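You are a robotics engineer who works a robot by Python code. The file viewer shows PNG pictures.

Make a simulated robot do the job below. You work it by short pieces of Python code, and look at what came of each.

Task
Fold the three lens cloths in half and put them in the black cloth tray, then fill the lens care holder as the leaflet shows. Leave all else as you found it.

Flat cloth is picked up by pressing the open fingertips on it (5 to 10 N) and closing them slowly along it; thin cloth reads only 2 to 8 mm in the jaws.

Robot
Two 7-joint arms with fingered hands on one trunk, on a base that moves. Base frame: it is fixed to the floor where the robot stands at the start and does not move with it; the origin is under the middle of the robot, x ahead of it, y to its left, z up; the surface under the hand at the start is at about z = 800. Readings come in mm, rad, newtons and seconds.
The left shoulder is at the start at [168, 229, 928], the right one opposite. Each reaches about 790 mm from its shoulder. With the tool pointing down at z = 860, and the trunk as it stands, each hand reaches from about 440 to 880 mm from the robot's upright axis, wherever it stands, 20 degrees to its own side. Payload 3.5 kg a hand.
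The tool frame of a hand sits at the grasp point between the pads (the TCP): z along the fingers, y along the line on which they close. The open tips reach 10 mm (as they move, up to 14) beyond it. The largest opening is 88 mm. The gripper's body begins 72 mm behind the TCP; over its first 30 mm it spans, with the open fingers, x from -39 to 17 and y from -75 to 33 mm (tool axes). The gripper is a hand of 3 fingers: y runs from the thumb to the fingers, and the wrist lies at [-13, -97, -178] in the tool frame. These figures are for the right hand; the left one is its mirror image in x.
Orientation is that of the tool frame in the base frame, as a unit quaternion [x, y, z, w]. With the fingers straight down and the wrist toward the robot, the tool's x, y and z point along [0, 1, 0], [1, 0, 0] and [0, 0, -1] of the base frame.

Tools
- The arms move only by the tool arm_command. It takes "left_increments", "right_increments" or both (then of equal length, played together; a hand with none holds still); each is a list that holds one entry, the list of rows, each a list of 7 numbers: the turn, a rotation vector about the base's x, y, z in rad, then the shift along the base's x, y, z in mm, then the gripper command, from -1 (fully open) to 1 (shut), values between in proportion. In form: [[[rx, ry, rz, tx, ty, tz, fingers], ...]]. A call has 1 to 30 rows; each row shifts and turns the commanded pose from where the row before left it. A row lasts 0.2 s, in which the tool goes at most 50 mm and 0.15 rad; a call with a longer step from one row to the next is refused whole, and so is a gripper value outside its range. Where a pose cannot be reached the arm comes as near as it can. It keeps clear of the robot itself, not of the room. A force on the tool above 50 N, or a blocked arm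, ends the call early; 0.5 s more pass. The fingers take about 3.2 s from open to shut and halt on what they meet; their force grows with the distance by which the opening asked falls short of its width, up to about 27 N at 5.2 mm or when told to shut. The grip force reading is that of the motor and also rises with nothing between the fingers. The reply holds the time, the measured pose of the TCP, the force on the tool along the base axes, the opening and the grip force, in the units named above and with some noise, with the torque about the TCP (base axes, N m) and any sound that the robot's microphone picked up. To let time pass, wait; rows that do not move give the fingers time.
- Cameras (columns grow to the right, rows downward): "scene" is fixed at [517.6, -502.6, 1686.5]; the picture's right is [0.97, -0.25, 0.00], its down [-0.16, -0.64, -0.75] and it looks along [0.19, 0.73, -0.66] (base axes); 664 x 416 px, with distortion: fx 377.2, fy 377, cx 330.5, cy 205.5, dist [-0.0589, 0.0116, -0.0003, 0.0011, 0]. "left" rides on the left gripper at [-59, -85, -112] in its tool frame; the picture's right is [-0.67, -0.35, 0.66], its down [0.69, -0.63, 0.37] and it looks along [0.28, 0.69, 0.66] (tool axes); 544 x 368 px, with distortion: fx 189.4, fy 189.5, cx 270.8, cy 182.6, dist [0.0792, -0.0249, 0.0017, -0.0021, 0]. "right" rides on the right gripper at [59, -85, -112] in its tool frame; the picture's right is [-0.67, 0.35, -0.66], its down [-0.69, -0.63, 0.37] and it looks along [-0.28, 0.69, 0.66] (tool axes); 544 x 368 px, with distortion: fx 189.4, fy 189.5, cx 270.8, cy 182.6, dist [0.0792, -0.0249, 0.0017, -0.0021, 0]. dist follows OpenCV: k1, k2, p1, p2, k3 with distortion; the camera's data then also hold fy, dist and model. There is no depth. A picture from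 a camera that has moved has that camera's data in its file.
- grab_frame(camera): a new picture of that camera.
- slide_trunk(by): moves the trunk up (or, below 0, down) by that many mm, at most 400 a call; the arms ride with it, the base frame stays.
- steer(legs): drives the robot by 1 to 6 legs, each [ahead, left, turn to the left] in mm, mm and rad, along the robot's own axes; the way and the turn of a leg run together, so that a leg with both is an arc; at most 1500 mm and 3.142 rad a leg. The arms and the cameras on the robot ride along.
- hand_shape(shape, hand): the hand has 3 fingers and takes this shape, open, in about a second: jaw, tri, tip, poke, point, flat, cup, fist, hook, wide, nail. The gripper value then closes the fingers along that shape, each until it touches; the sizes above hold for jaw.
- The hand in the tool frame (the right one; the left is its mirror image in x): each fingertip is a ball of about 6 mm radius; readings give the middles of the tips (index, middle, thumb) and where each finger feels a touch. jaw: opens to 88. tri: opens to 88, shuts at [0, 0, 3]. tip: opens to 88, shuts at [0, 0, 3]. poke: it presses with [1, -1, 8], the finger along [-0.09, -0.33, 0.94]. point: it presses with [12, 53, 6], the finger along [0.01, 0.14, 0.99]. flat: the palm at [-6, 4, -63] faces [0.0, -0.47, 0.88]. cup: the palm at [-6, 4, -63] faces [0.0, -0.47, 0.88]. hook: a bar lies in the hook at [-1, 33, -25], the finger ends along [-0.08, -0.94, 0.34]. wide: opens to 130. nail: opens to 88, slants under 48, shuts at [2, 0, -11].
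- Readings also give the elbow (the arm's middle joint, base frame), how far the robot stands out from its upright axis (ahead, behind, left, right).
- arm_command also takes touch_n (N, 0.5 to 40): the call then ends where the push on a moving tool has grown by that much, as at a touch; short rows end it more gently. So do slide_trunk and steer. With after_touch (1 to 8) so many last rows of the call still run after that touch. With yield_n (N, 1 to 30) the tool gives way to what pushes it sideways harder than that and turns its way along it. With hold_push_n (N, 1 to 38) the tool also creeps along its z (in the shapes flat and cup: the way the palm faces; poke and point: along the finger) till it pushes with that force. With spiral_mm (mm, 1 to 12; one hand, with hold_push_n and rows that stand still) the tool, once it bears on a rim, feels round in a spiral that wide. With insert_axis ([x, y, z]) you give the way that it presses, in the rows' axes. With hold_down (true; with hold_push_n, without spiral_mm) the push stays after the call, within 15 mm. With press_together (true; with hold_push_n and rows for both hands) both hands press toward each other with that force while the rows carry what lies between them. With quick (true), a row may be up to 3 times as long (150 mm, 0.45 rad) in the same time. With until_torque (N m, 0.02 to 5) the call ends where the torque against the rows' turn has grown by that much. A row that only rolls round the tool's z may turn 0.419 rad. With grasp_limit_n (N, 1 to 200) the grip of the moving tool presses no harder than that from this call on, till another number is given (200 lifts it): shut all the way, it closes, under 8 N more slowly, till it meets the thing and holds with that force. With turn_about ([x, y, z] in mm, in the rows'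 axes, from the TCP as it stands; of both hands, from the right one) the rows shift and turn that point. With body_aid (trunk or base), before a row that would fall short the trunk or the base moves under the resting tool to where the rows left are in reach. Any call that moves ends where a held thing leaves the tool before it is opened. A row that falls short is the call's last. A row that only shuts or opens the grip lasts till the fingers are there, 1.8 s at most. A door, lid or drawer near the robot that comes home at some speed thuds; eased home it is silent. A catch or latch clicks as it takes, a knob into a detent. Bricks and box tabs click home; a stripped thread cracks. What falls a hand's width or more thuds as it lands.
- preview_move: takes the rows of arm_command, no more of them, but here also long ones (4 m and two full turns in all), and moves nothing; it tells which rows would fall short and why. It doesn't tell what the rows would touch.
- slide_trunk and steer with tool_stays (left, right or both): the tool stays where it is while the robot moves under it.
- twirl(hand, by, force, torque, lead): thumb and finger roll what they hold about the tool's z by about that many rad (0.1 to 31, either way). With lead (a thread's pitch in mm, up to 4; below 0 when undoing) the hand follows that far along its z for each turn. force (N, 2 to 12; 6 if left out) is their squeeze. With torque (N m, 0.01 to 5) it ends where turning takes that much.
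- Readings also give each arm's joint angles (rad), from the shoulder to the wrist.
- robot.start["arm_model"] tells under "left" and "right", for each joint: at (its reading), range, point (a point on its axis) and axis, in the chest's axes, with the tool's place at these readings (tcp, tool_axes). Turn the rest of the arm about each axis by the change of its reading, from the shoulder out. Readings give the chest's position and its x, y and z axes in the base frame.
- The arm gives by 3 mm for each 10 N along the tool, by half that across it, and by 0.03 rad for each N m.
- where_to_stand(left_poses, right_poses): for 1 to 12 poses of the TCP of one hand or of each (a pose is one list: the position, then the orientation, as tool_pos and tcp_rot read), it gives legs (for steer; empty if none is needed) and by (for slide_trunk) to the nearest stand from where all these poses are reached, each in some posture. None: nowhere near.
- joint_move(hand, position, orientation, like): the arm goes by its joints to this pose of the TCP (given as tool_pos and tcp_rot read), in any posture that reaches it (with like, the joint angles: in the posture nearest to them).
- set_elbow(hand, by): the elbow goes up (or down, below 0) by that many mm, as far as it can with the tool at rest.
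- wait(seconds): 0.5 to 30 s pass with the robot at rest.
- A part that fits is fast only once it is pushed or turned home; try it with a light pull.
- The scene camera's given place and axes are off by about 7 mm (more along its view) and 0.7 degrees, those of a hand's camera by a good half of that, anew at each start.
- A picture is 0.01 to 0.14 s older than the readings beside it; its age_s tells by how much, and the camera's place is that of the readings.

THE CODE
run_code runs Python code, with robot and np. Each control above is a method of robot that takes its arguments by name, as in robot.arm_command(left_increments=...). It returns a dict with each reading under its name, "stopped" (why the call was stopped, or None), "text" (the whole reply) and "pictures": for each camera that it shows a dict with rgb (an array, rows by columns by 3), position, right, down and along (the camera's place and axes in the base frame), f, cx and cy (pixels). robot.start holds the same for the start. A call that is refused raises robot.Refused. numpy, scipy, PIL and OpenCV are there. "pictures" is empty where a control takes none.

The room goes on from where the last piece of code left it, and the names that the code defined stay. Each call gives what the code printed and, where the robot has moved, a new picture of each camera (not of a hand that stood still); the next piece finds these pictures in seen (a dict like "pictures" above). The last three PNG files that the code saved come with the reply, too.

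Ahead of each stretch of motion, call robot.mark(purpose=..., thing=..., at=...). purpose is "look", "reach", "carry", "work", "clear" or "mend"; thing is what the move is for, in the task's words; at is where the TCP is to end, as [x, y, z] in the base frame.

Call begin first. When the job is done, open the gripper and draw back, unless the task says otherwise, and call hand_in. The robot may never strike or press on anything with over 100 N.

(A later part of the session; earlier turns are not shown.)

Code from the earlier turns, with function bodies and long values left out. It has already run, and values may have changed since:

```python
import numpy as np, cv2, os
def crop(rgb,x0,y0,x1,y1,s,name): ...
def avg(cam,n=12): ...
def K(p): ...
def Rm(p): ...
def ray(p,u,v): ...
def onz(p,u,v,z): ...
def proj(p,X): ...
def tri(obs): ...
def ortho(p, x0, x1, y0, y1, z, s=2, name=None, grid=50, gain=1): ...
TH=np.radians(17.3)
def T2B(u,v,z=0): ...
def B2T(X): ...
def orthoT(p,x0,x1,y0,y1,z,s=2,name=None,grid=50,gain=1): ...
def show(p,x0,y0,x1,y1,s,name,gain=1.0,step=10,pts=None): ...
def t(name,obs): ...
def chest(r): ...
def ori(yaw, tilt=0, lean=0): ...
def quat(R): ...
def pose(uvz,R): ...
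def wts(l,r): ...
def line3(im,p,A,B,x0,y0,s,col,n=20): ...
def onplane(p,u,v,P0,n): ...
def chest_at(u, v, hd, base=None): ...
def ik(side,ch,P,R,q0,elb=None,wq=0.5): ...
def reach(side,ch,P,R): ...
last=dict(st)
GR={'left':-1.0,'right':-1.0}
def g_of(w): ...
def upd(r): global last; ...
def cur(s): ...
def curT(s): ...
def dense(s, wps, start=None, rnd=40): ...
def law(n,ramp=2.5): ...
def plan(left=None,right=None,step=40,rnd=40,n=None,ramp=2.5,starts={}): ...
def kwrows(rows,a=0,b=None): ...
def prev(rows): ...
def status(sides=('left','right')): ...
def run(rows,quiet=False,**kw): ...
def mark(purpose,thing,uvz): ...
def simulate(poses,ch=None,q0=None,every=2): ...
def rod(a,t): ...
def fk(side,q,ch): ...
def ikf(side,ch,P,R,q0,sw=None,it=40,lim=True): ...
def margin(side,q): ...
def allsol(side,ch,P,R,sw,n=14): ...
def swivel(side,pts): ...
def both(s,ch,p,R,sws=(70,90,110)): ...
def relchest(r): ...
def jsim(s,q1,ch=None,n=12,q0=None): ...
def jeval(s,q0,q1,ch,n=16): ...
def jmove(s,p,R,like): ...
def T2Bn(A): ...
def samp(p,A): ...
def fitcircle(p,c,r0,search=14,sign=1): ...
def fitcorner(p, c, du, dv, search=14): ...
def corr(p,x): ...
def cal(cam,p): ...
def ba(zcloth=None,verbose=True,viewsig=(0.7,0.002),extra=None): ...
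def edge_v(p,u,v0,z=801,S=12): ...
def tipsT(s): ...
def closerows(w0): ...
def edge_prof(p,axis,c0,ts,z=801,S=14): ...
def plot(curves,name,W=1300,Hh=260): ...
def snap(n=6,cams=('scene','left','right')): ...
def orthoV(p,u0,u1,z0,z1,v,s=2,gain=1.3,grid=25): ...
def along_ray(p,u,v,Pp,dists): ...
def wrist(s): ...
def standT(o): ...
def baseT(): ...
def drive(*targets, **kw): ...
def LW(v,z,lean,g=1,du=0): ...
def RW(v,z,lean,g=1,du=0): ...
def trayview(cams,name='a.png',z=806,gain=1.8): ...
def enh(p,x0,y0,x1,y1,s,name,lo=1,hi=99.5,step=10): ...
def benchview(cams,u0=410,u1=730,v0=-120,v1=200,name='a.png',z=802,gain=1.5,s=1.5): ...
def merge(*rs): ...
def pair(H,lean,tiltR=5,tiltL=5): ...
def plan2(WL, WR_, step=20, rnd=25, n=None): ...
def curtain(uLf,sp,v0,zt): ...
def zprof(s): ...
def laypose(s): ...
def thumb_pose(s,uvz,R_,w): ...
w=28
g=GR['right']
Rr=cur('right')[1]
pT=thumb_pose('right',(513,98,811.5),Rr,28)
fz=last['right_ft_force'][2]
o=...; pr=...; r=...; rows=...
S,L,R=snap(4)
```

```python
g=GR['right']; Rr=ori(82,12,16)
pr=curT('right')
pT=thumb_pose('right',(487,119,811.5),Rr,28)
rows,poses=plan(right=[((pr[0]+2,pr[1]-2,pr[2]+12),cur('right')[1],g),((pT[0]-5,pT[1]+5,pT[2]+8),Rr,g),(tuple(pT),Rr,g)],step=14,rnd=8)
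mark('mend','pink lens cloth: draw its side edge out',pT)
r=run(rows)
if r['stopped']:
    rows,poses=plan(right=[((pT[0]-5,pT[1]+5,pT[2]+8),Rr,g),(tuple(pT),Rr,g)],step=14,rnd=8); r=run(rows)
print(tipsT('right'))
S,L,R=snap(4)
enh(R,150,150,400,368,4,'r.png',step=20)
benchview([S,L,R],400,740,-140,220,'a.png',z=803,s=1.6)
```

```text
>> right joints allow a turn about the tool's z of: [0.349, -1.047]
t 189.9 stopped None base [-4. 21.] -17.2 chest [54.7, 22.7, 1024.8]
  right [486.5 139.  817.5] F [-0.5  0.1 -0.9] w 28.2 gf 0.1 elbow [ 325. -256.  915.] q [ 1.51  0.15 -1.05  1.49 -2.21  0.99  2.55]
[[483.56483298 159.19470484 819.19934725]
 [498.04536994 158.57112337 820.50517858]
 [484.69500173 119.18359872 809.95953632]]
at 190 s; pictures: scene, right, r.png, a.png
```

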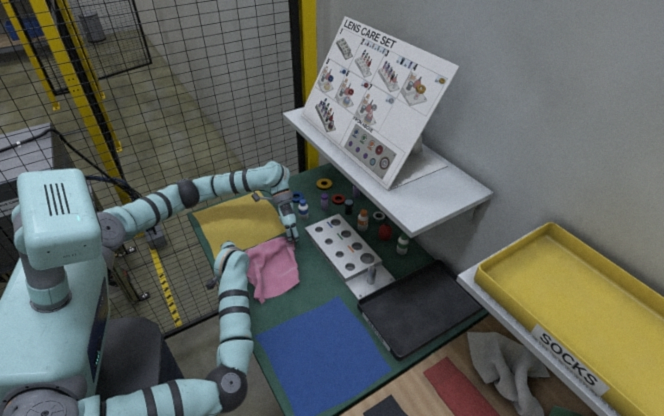

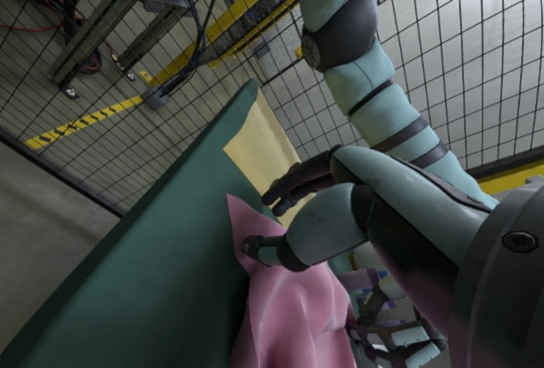

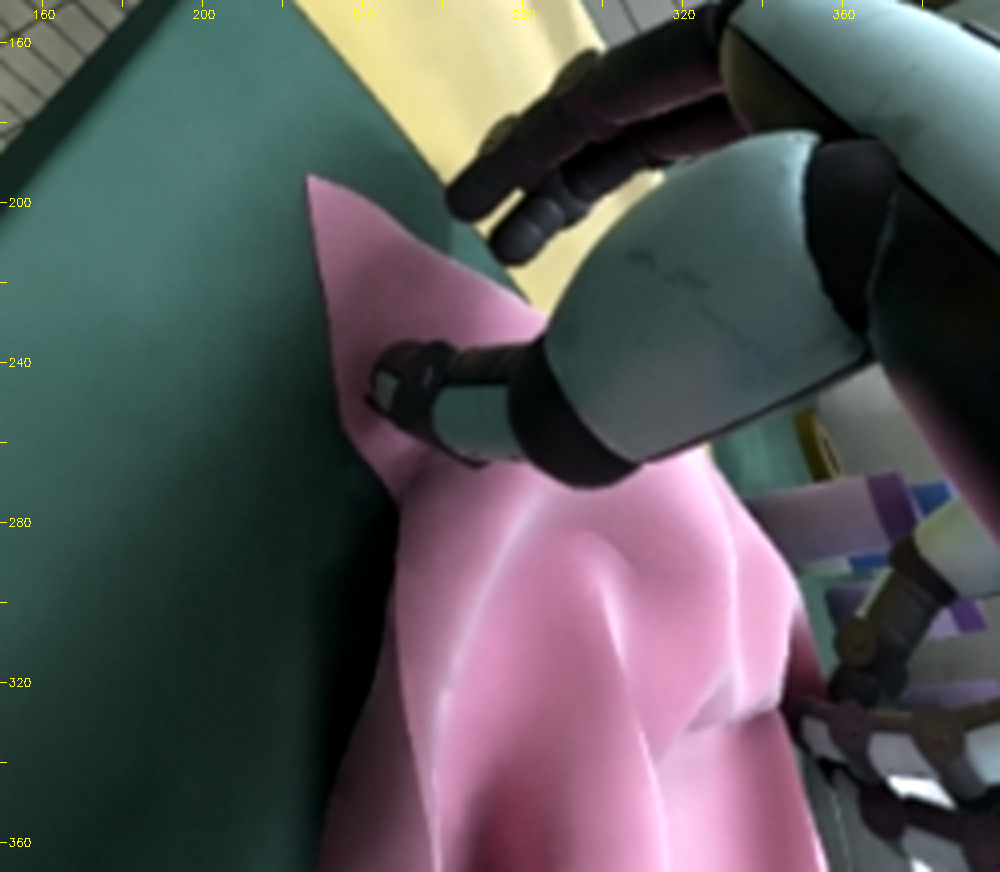

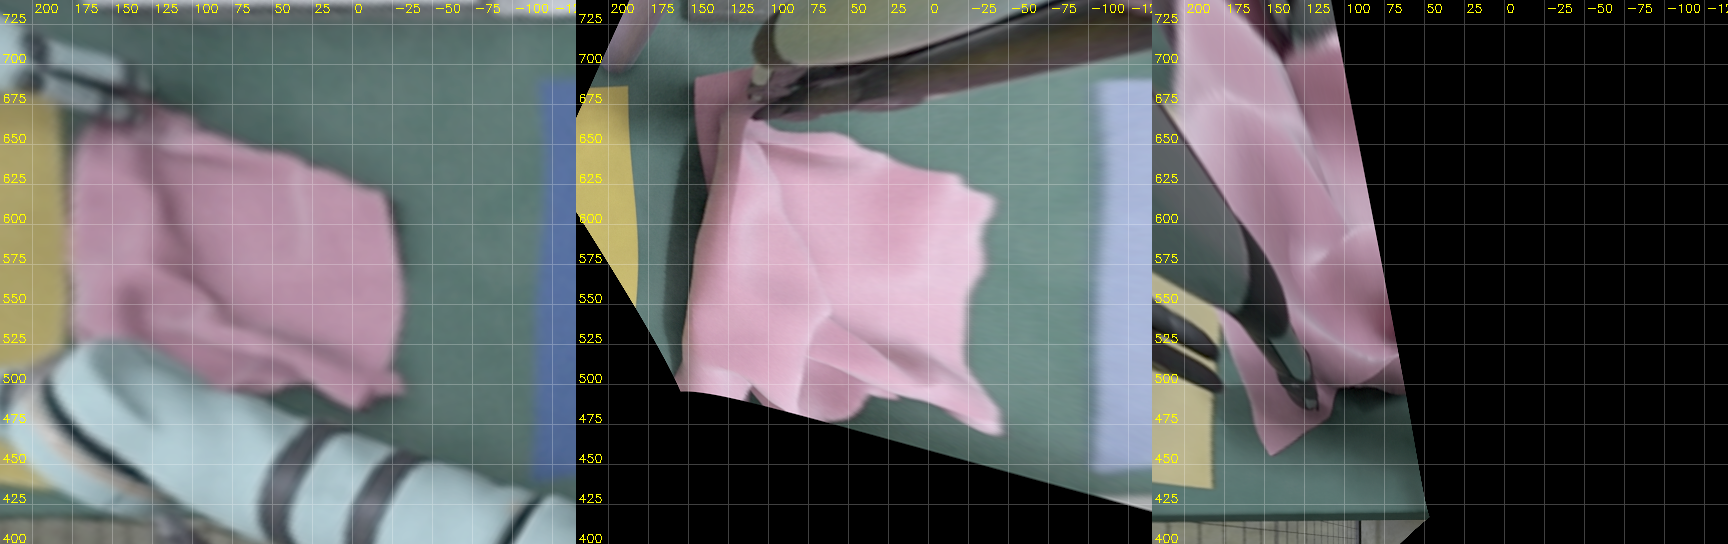

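```python
g=GR['right']
r=run({'right':[[0,0,0,1.5*np.cos(TH),1.5*np.sin(TH),-2,g],[0,0,0,0,0,0,g],[0,0,0,0,0,0,g]]},hold_push_n=6)
print(tipsT('right'))
fz=last['right_ft_force'][2]
if 2.5<abs(fz)<10 and not r['stopped']:
    pr=curT('right')
    rows,poses=plan(right=[((pr[0]-36,pr[1]-32,pr[2]),cur('right')[1],g)],step=14)
    r=run(rows)
    print(tipsT('right'))
S,L,R=snap(4)
enh(R,150,130,400,368,4,'r.png',step=20); enh(L,260,0,520,260,4,'l.png',step=20)
benchview([S,L,R],400,740,-140,220,'a.png',z=803,s=1.6)
```

```text
>> right joints allow a turn about the tool's z of: [0.349, -1.047]
t 190.7 stopped None base [-4. 21.] -17.2 chest [53.5, 21.5, 1025.0]
  right [487.8 138.9 815.3] F [-3.6 -2.9  6.4] w 28.8 gf 0.2 elbow [ 324. -254.  914.] q [ 1.51  0.14 -1.05  1.47 -2.2   0.99  2.53]
[[484.80395143 159.12804379 816.96158937]
 [499.28490647 158.50445734 818.26277382]
 [486.37968797 119.11814465 807.59489173]]
   >> right joints allow a turn about the tool's z of: [0.349, -1.571]
t 192.4 stopped None base [-4. 21.] -17.2 chest [54.4, 22.7, 1024.9]
  right [453.6 108.9 814.5] F [4.  3.  6.3] w 27.0 gf 0.1 elbow [ 313. -293.  901.] q [ 1.44  0.26 -1.06  1.71 -2.3   1.02  2.64]
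[[450.58717086 129.11566906 816.25476609]
 [465.05571886 128.50816701 817.69423126]
 [454.04002018  90.79621485 807.42032999]]
at 192 s; pictures: scene, right, r.png, l.png, a.png
```

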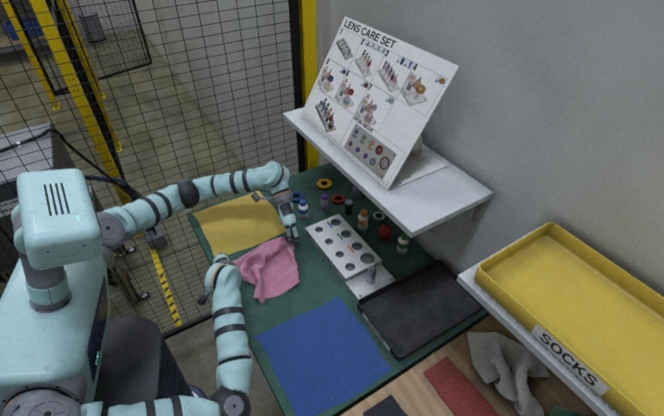

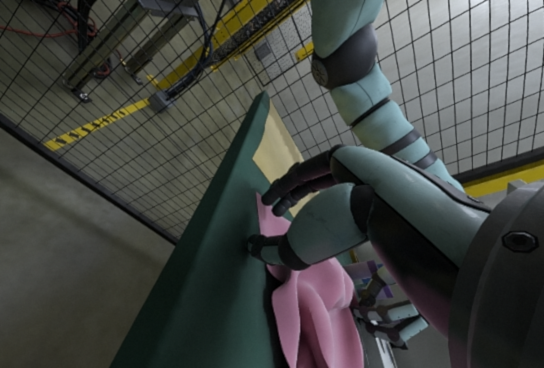

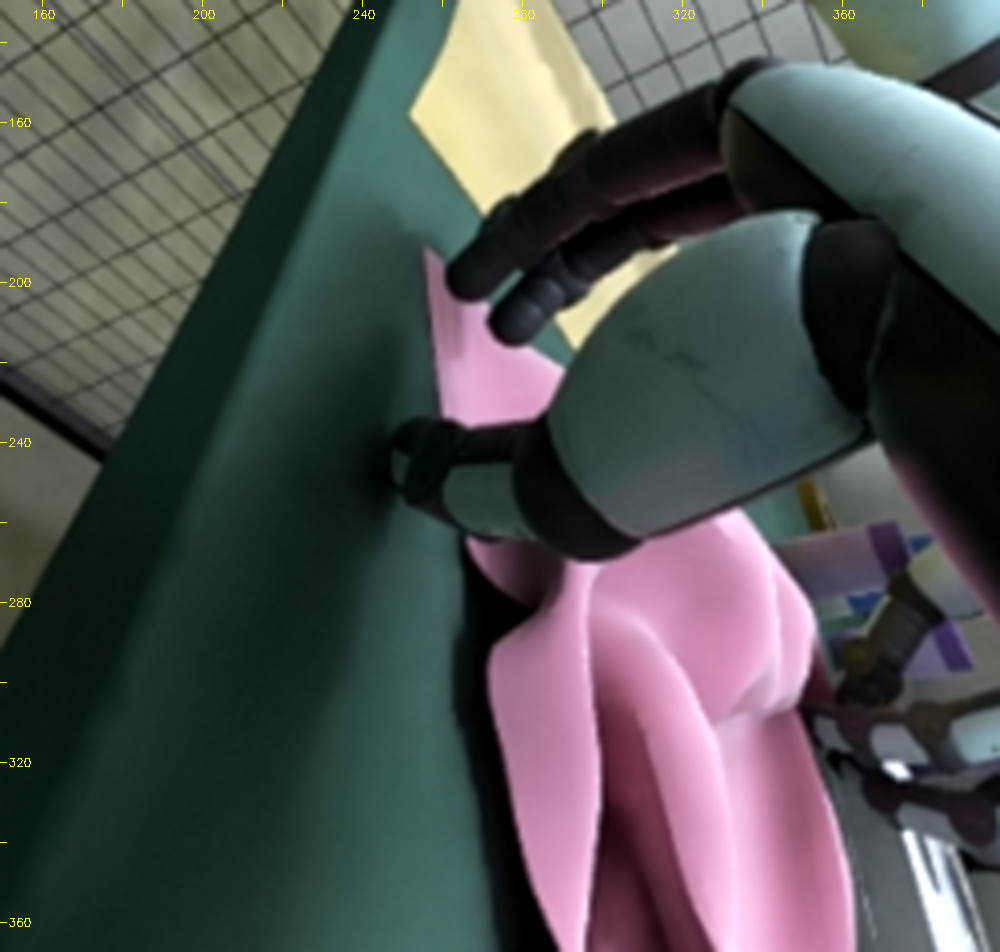

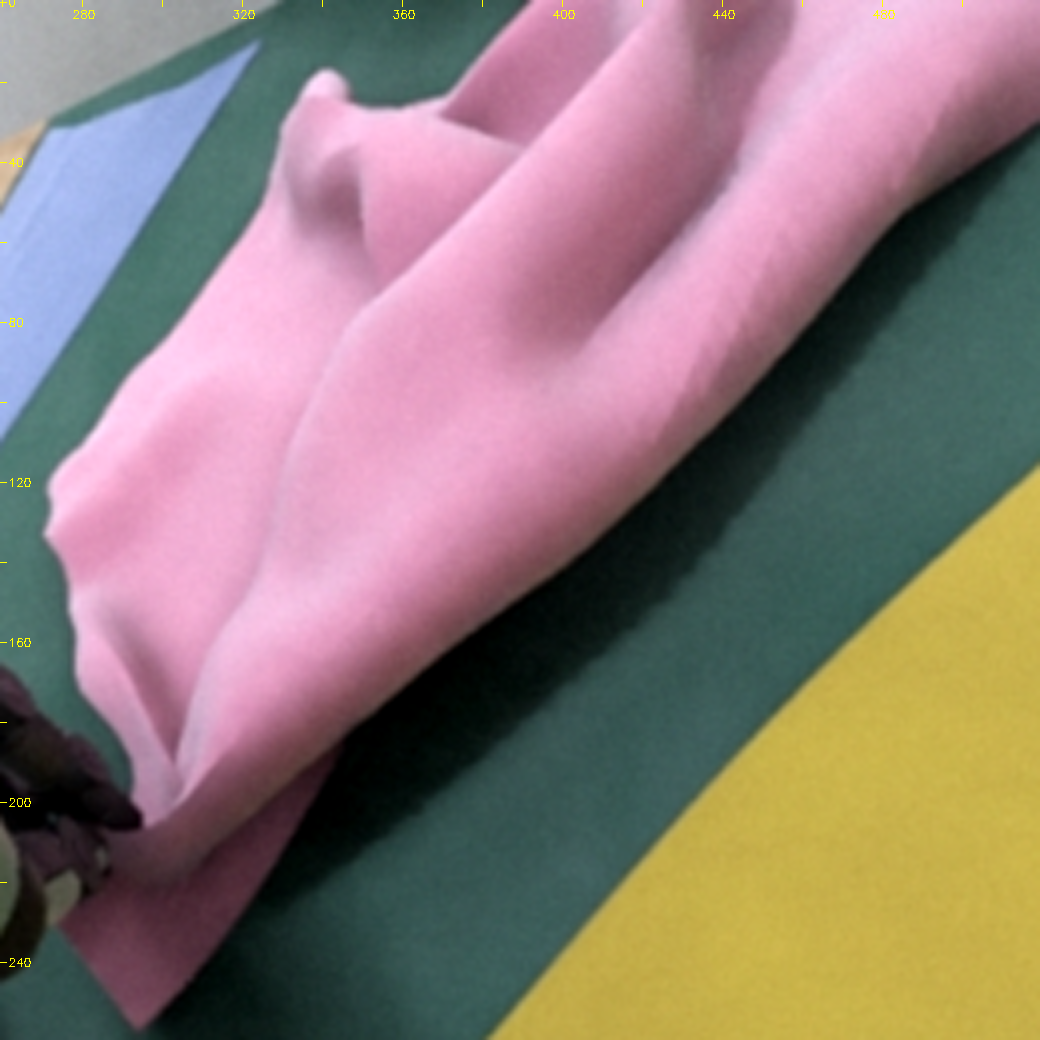

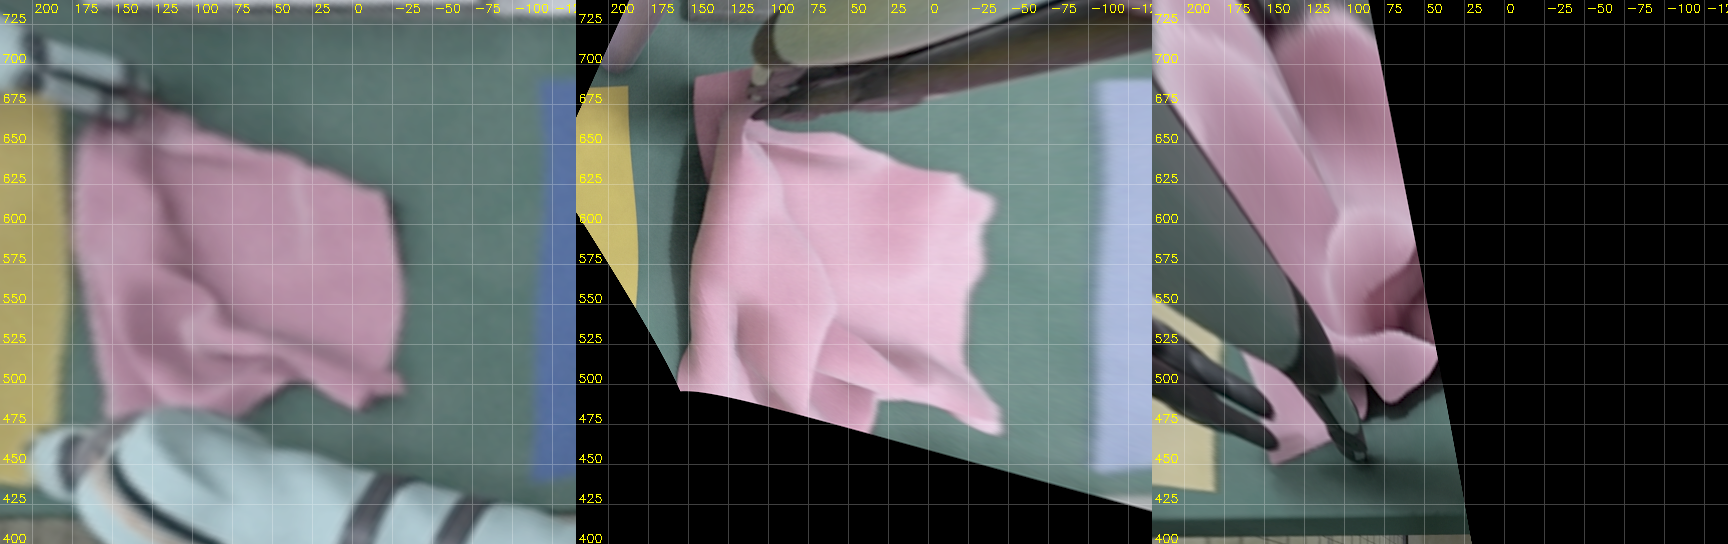

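```python
g=g_of(40)
pr=curT('right')
rows,poses=plan(right=[((pr[0]-2,pr[1]-5,pr[2]+22),cur('right')[1],GR['right']),((462,20,865),ori(84,3,4),g)],step=24,rnd=15)
o=prev(rows)
mark('mend','pink lens cloth: reach its last corner',(462,20,865))
r=run(rows)
S,L,R=snap(4)
enh(R,130,130,400,368,4,'r.png',step=20); enh(S,225,225,310,310,11,'s.png')
benchview([S,L,R],400,740,-140,220,'a.png',z=803,s=1.6)
```

```text
preview: 7 rows every row is in reach
right fingertips at the last pose, as now bent (base frame): [[426.0, 174.0, 861.0], [440.0, 177.0, 860.0], [441.0, 137.0, 859.0]]
   >> right joints allow a turn about the tool's z of: [0.349, -1.571]
t 194.3 stopped None base [-4. 21.] -17.2 chest [54.9, 22.2, 1024.8]
  right [461.5  19.3 863.3] F [-0.6 -1.1 -1.4] w 38.2 gf 0.1 elbow [ 323. -338.  967.] q [ 1.61  0.45 -0.99  1.7  -2.    1.34  2.47]
at 194 s; pictures: scene, right, r.png, s.png, a.png
```

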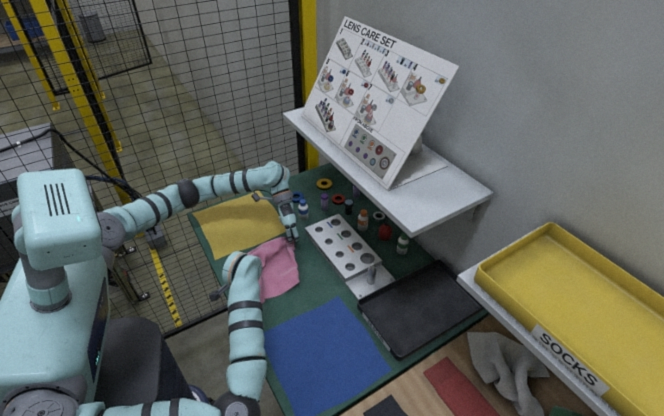

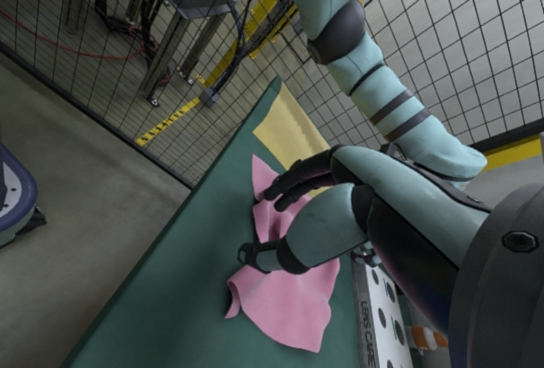

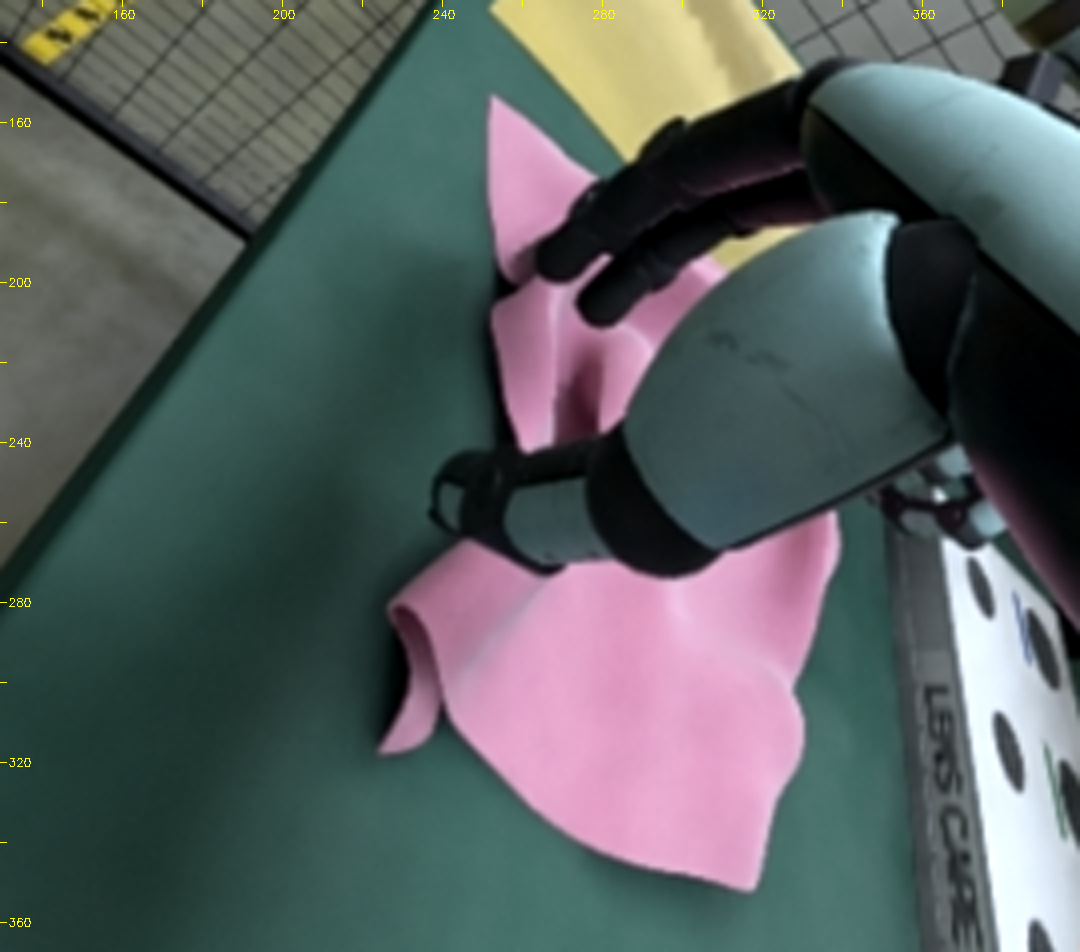

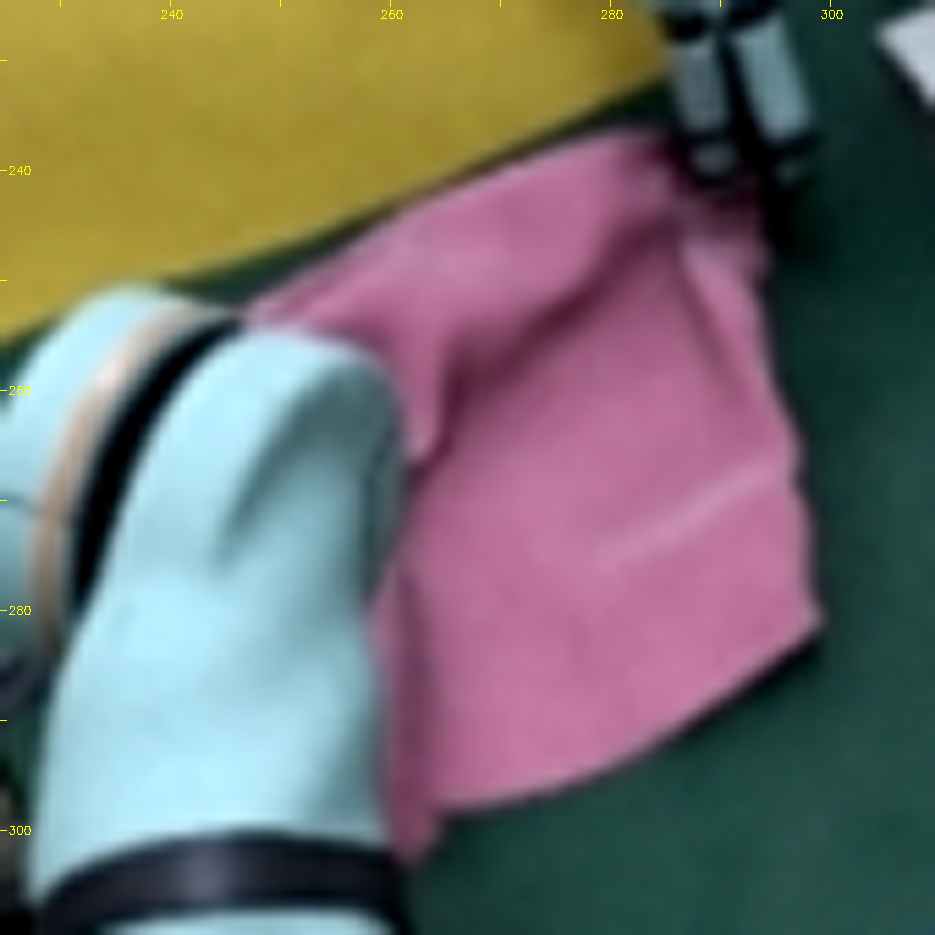

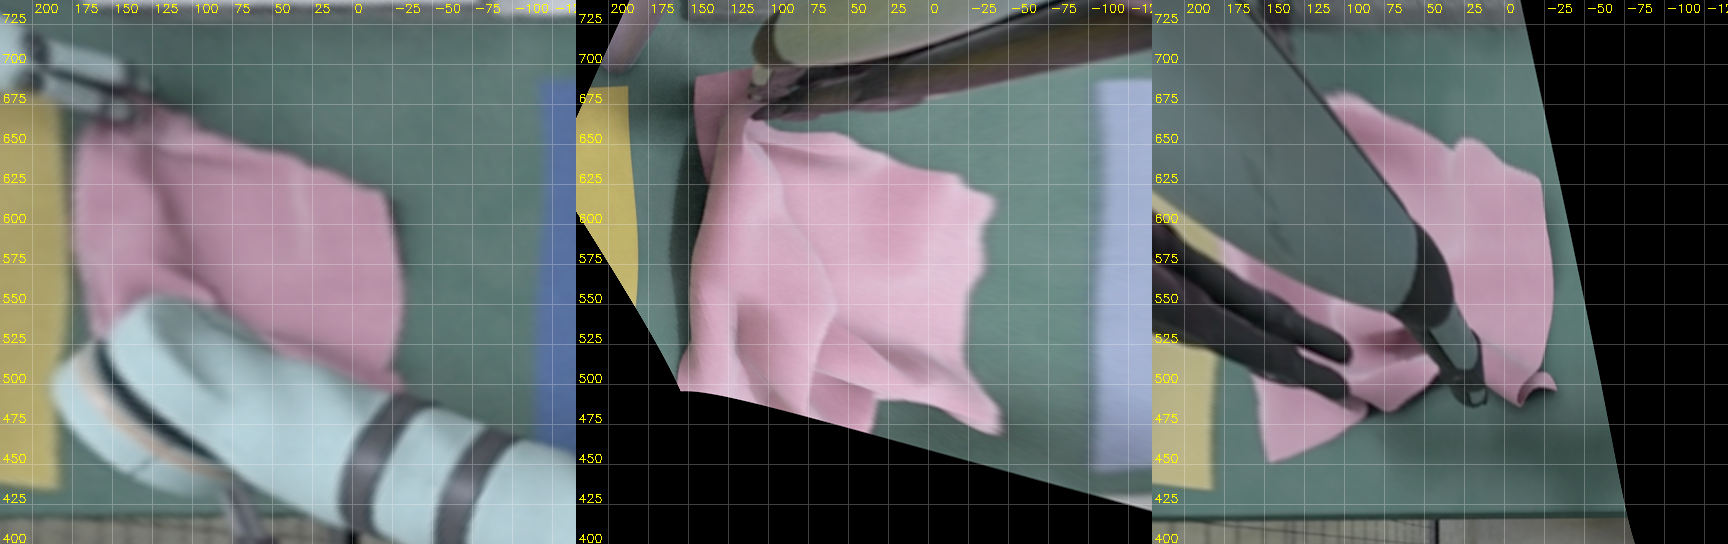

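```python
enh(R,205,255,275,335,12,'r.png',step=5)
t('Atip',[(R,224,317.5),(S,261.5,303.5)])
t('loop',[(R,227,281),(L,342,18)])
for n_,(x,y) in dict(tip=(224,317.5),hem1=(235,315),hem2=(239.5,306),edge1=(229,308),edge2=(232,297),mid=(234,308)).items():
    print(n_,[np.round(B2T(onz(R,x,y,z)),1)[:2] for z in (802,808)])
```

```text
Atip [496. -33. 804.] [array([-0.3,  0.2]), array([ 0. , -0.1])]
loop [482. -13. 812.] [array([0.8, 1.4]), array([ 1.2, -0.8])]
tip [array([496.9, -32.7]), array([492.9, -33.8])]
hem1 [array([506.6, -27.9]), array([502.2, -29.2])]
hem2 [array([508.3, -20.8]), array([503.9, -22.4])]
edge1 [array([498.5, -25.6]), array([494.4, -27. ])]
edge2 [array([497.7, -17.8]), array([493.7, -19.4])]
mid [array([503.4, -24. ]), array([499.1, -25.4])]
at 194 s; pictures: r.png
```

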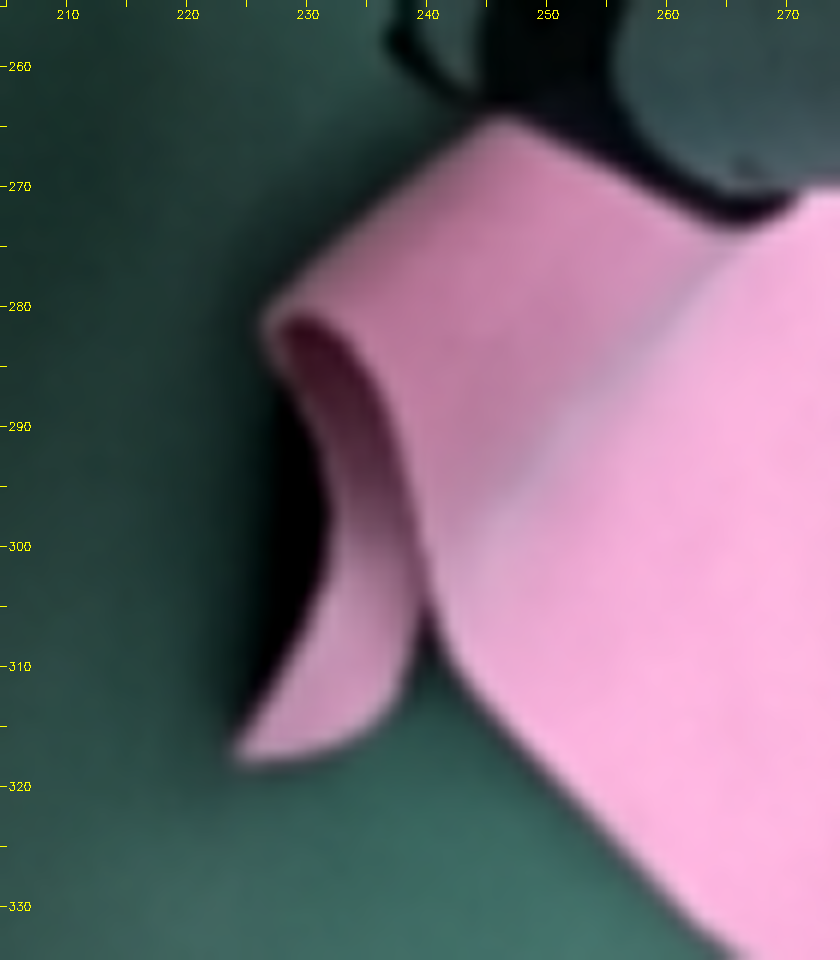

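```python
w=40; g=g_of(w); Rr=ori(80,6,22)
pT=thumb_pose('right',(501.5,-24,812),Rr,w)
rows,poses=plan(right=[((pT[0]-6,pT[1]-4,pT[2]+25),Rr,g),(tuple(pT),Rr,g)],step=16,rnd=15)
o=prev(rows)
mark('mend','pink lens cloth: draw its last corner out',pT)
r=run(rows)
print(tipsT('right'))
S,L,R=snap(4)
enh(R,190,180,330,330,7,'r.png',step=10)
benchview([S,L,R],400,740,-140,220,'a.png',z=803,s=1.6)
```

```text
preview: 11 rows every row is in reach
right fingertips at the last pose, as now bent (base frame): [[473.0, 174.0, 830.0], [487.0, 176.0, 831.0], [486.0, 126.0, 811.0]]
   >> right joints allow a turn about the tool's z of: [0.698, -6.283]
t 196.7 stopped None base [-4. 21.] -17.2 chest [54.8, 22.0, 1024.8]
  right [505.   -1.  823.7] F [-0.9 -0.3 -1.1] w 38.2 gf 0.0 elbow [ 285. -361.  890.] q [ 1.32  0.47 -0.86  1.64 -1.9   1.07  2.23]
[[503.98377482  24.59623539 830.3032148 ]
 [517.81998256  23.38503294 830.66700613]
 [502.06565501 -24.91898922 810.58461067]]
at 197 s; pictures: scene, right, r.png, a.png
```

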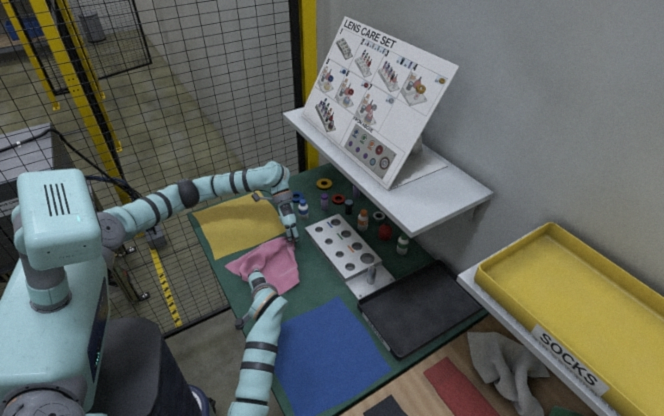

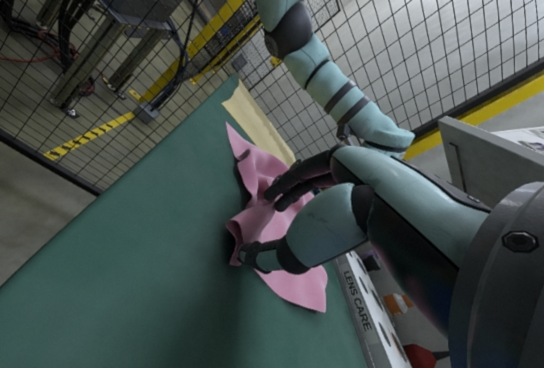

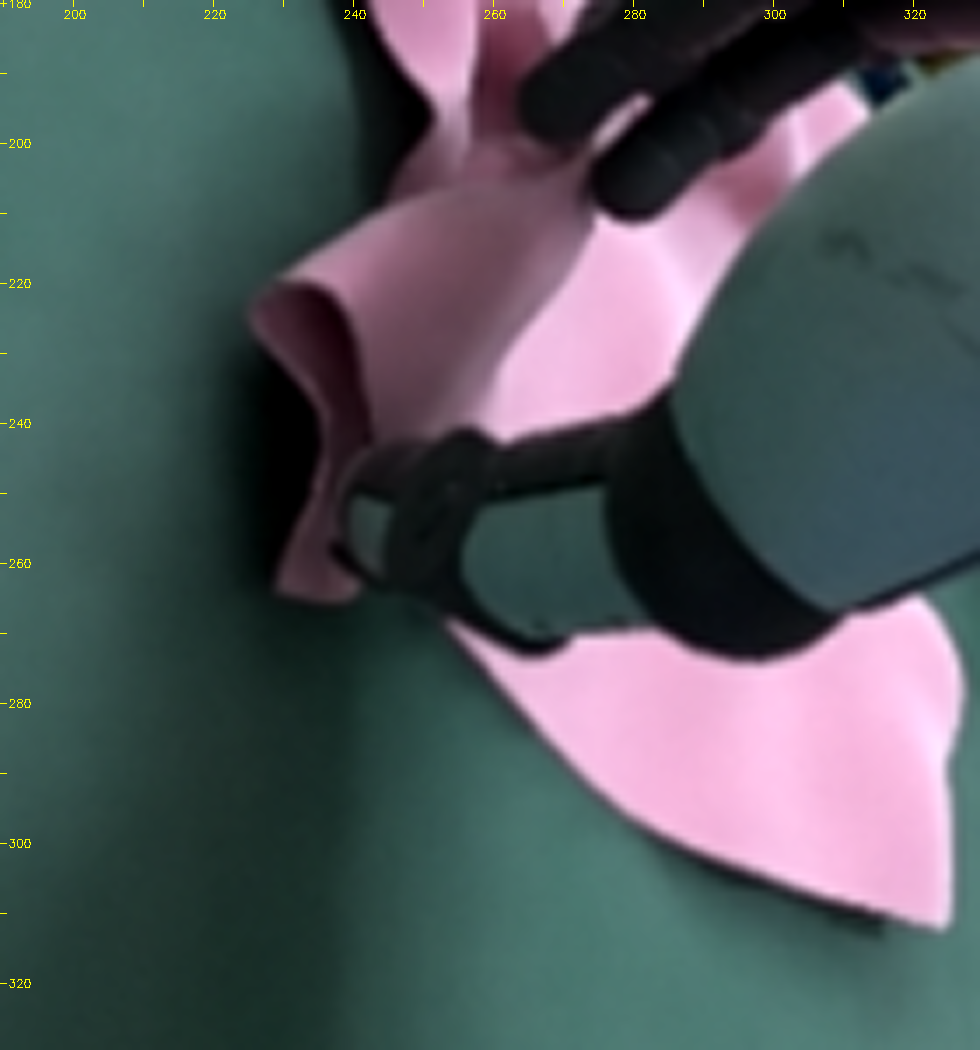

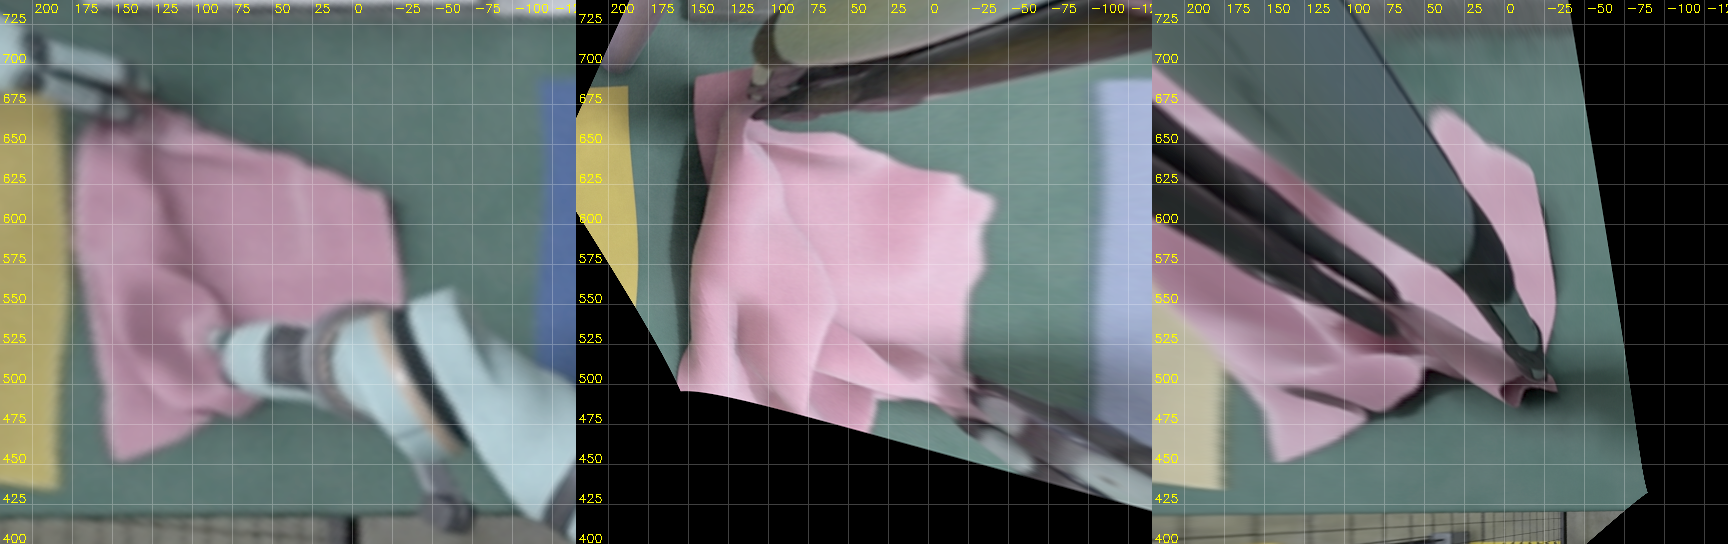

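```python
g=GR['right']
d=T2B(-0.5,1.5,0)
r=run({'right':[[0,0,0,float(d[0]),float(d[1]),-2.5,g],[0,0,0,0,0,0,g],[0,0,0,0,0,0,g],[0,0,0,0,0,0,g]]},hold_push_n=7)
print(tipsT('right'))
fz=last['right_ft_force'][2]
if 2.5<abs(fz)<11 and not r['stopped']:
    pr=curT('right')
    rows,poses=plan(right=[((pr[0]-40,pr[1]-38,pr[2]),cur('right')[1],g)],step=10)
    r=run(rows)
    print(tipsT('right'))
S,L,R=snap(4)
enh(R,170,100,370,330,5,'r.png',step=10); enh(L,260,0,520,260,4,'l.png',step=20)
benchview([S,L,R],400,740,-140,220,'a.png',z=803,s=1.6)
```

```text
>> right joints allow a turn about the tool's z of: [0.698, -4.887]
t 197.8 stopped None base [-4. 21.] -17.2 chest [54.1, 21.3, 1024.8]
  right [504.2   1.2 819.4] F [-1.2 -2.6  4.6] w 40.1 gf 0.0 elbow [ 285. -359.  889.] q [ 1.32  0.46 -0.87  1.63 -1.92  1.07  2.24]
[[503.12839614  26.89729211 825.84410425]
 [516.9636632   25.68005844 826.22321831]
 [501.70670484 -22.90989104 808.07240481]]
   >> right joints allow a turn about the tool's z of: [0.698, -4.712]
t 199.9 stopped None base [-4. 21.] -17.2 chest [54.4, 22.2, 1024.8]
  right [464.5 -35.1 818.8] F [0.9 2.6 3.1] w 39.2 gf 0.0 elbow [ 253. -400.  879.] q [ 1.22  0.6  -0.83  1.84 -1.92  1.07  2.28]
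[[463.36432855  -9.46610426 825.33611054]
 [477.20165952 -10.65555121 825.72788566]
 [462.1872562  -57.62536748 807.99108627]]
at 200 s; pictures: scene, right, r.png, l.png, a.png
```

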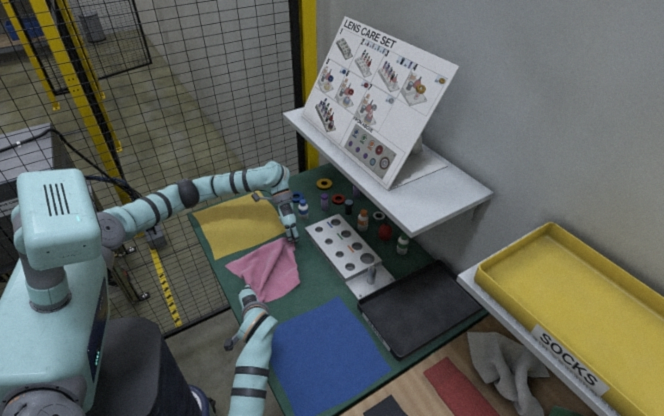

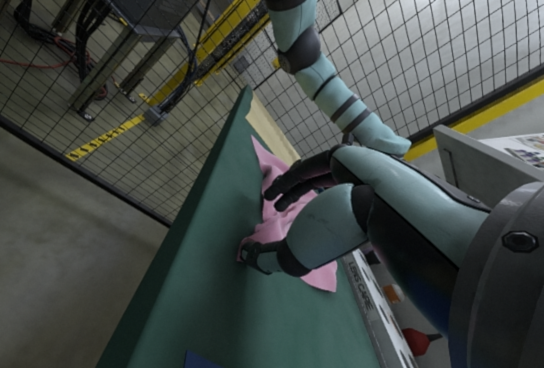

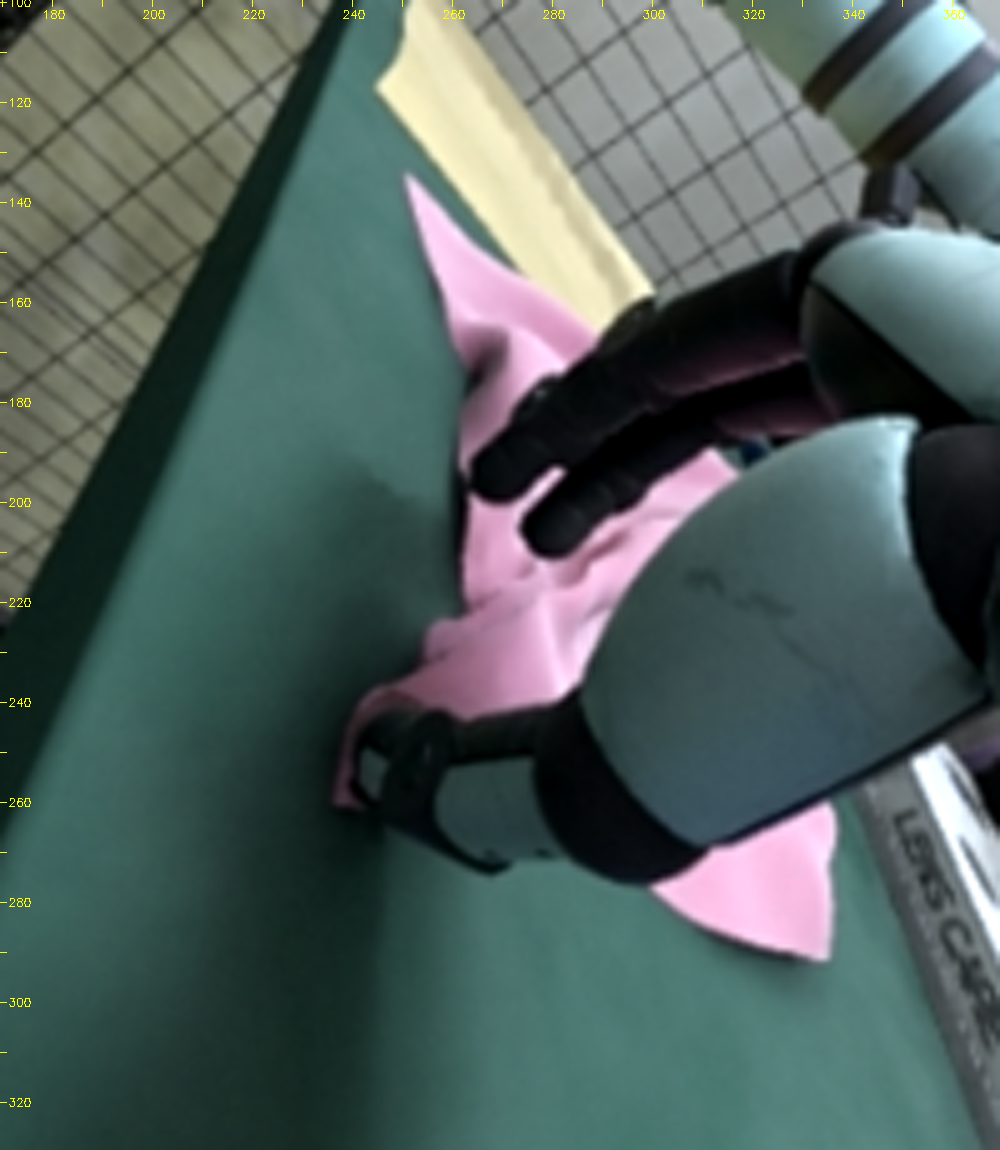

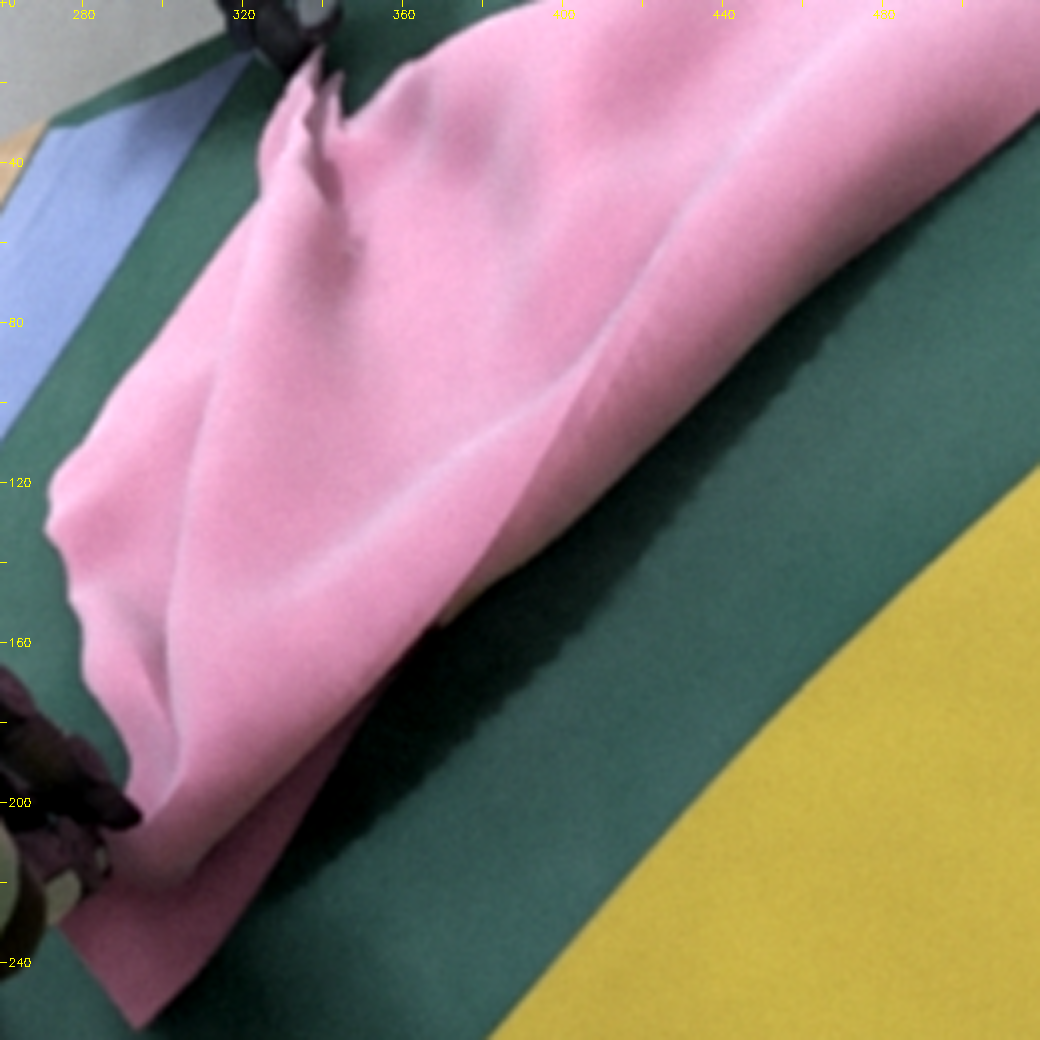

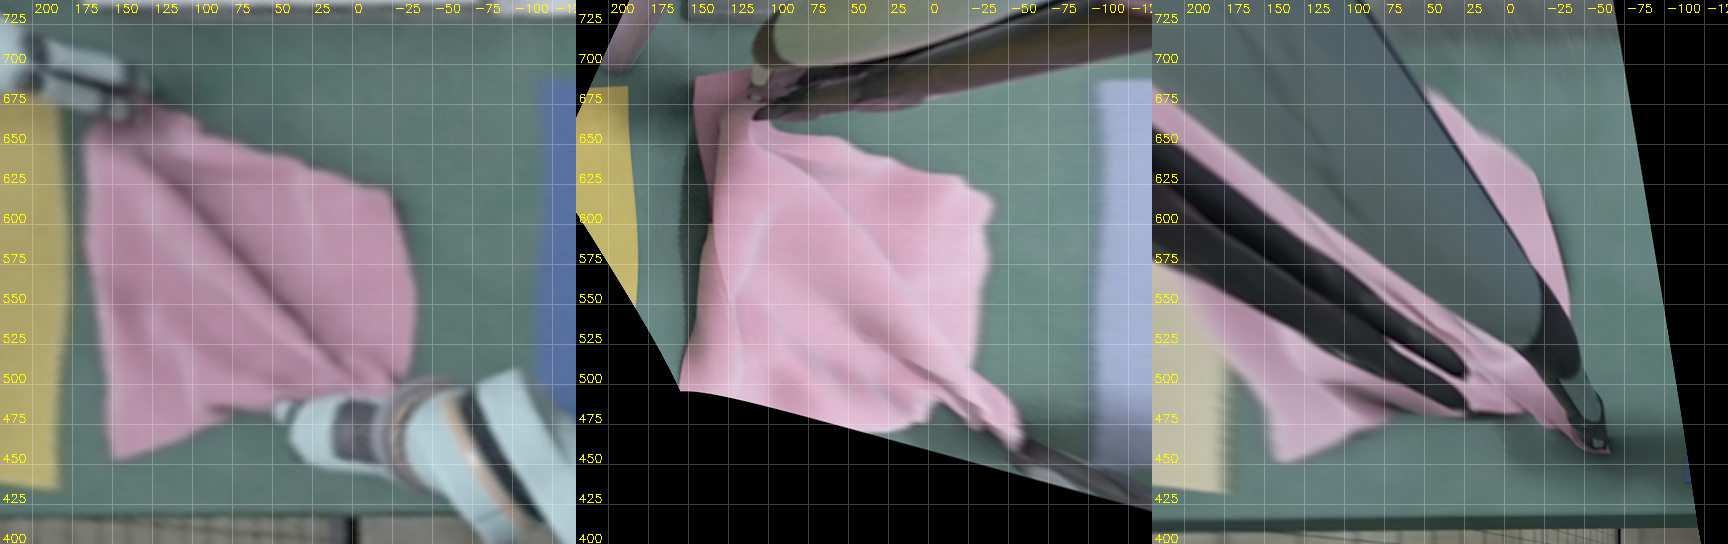

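```python
Rl=ori(-92,3,0.7)
rows,poses=plan(left=[((668,121,814),Rl,1.0)],step=10)
mark('mend','pink lens cloth: smooth its far corner',(668,121,811))
r=run(rows)
g=g_of(64)
r=run({'left':[[0,0,0,0,0,-2,1.0],[0,0,0,0,0,0,1.0],[0,0,0,0,0,0,g],[0,0,0,0,0,0,g]]},hold_push_n=5)
print(tipsT('left'))
S,L,R=snap(4)
enh(R,170,100,370,330,5,'r.png',step=10); enh(L,240,0,544,368,3,'l.png',step=20)
benchview([S,L,R],400,740,-140,220,'a.png',z=803,s=1.6)
```

```text
>> left joints allow a turn about the tool's z of: [1.047, -2.443]
t 201.8 stopped None base [-4. 21.] -17.2 chest [54.2, 22.0, 1024.8]
  left [667.7 120.5 814.3] F [1.1 1.4 0. ] w 5.0 gf 26.8 elbow [429. 370. 948.] q [ 1.1   1.12 -0.51  1.37  2.24 -1.6  -0.51]
   >> left joints allow a turn about the tool's z of: [1.047, -2.443]
t 203.6 stopped None base [-4. 21.] -17.2 chest [54.2, 22.0, 1024.9]
  left [667.7 121.1 810.7] F [0.1 0.7 0.3] w 63.2 gf 0.0 elbow [429. 370. 946.] q [ 1.09  1.11 -0.51  1.37  2.23 -1.59 -0.52]
[[661.47988724  83.3753846  807.91329245]
 [675.95289509  83.2474875  808.89598572]
 [669.90532605 159.92110095 807.84056663]]
at 204 s; pictures: scene, left, r.png, l.png, a.png
```

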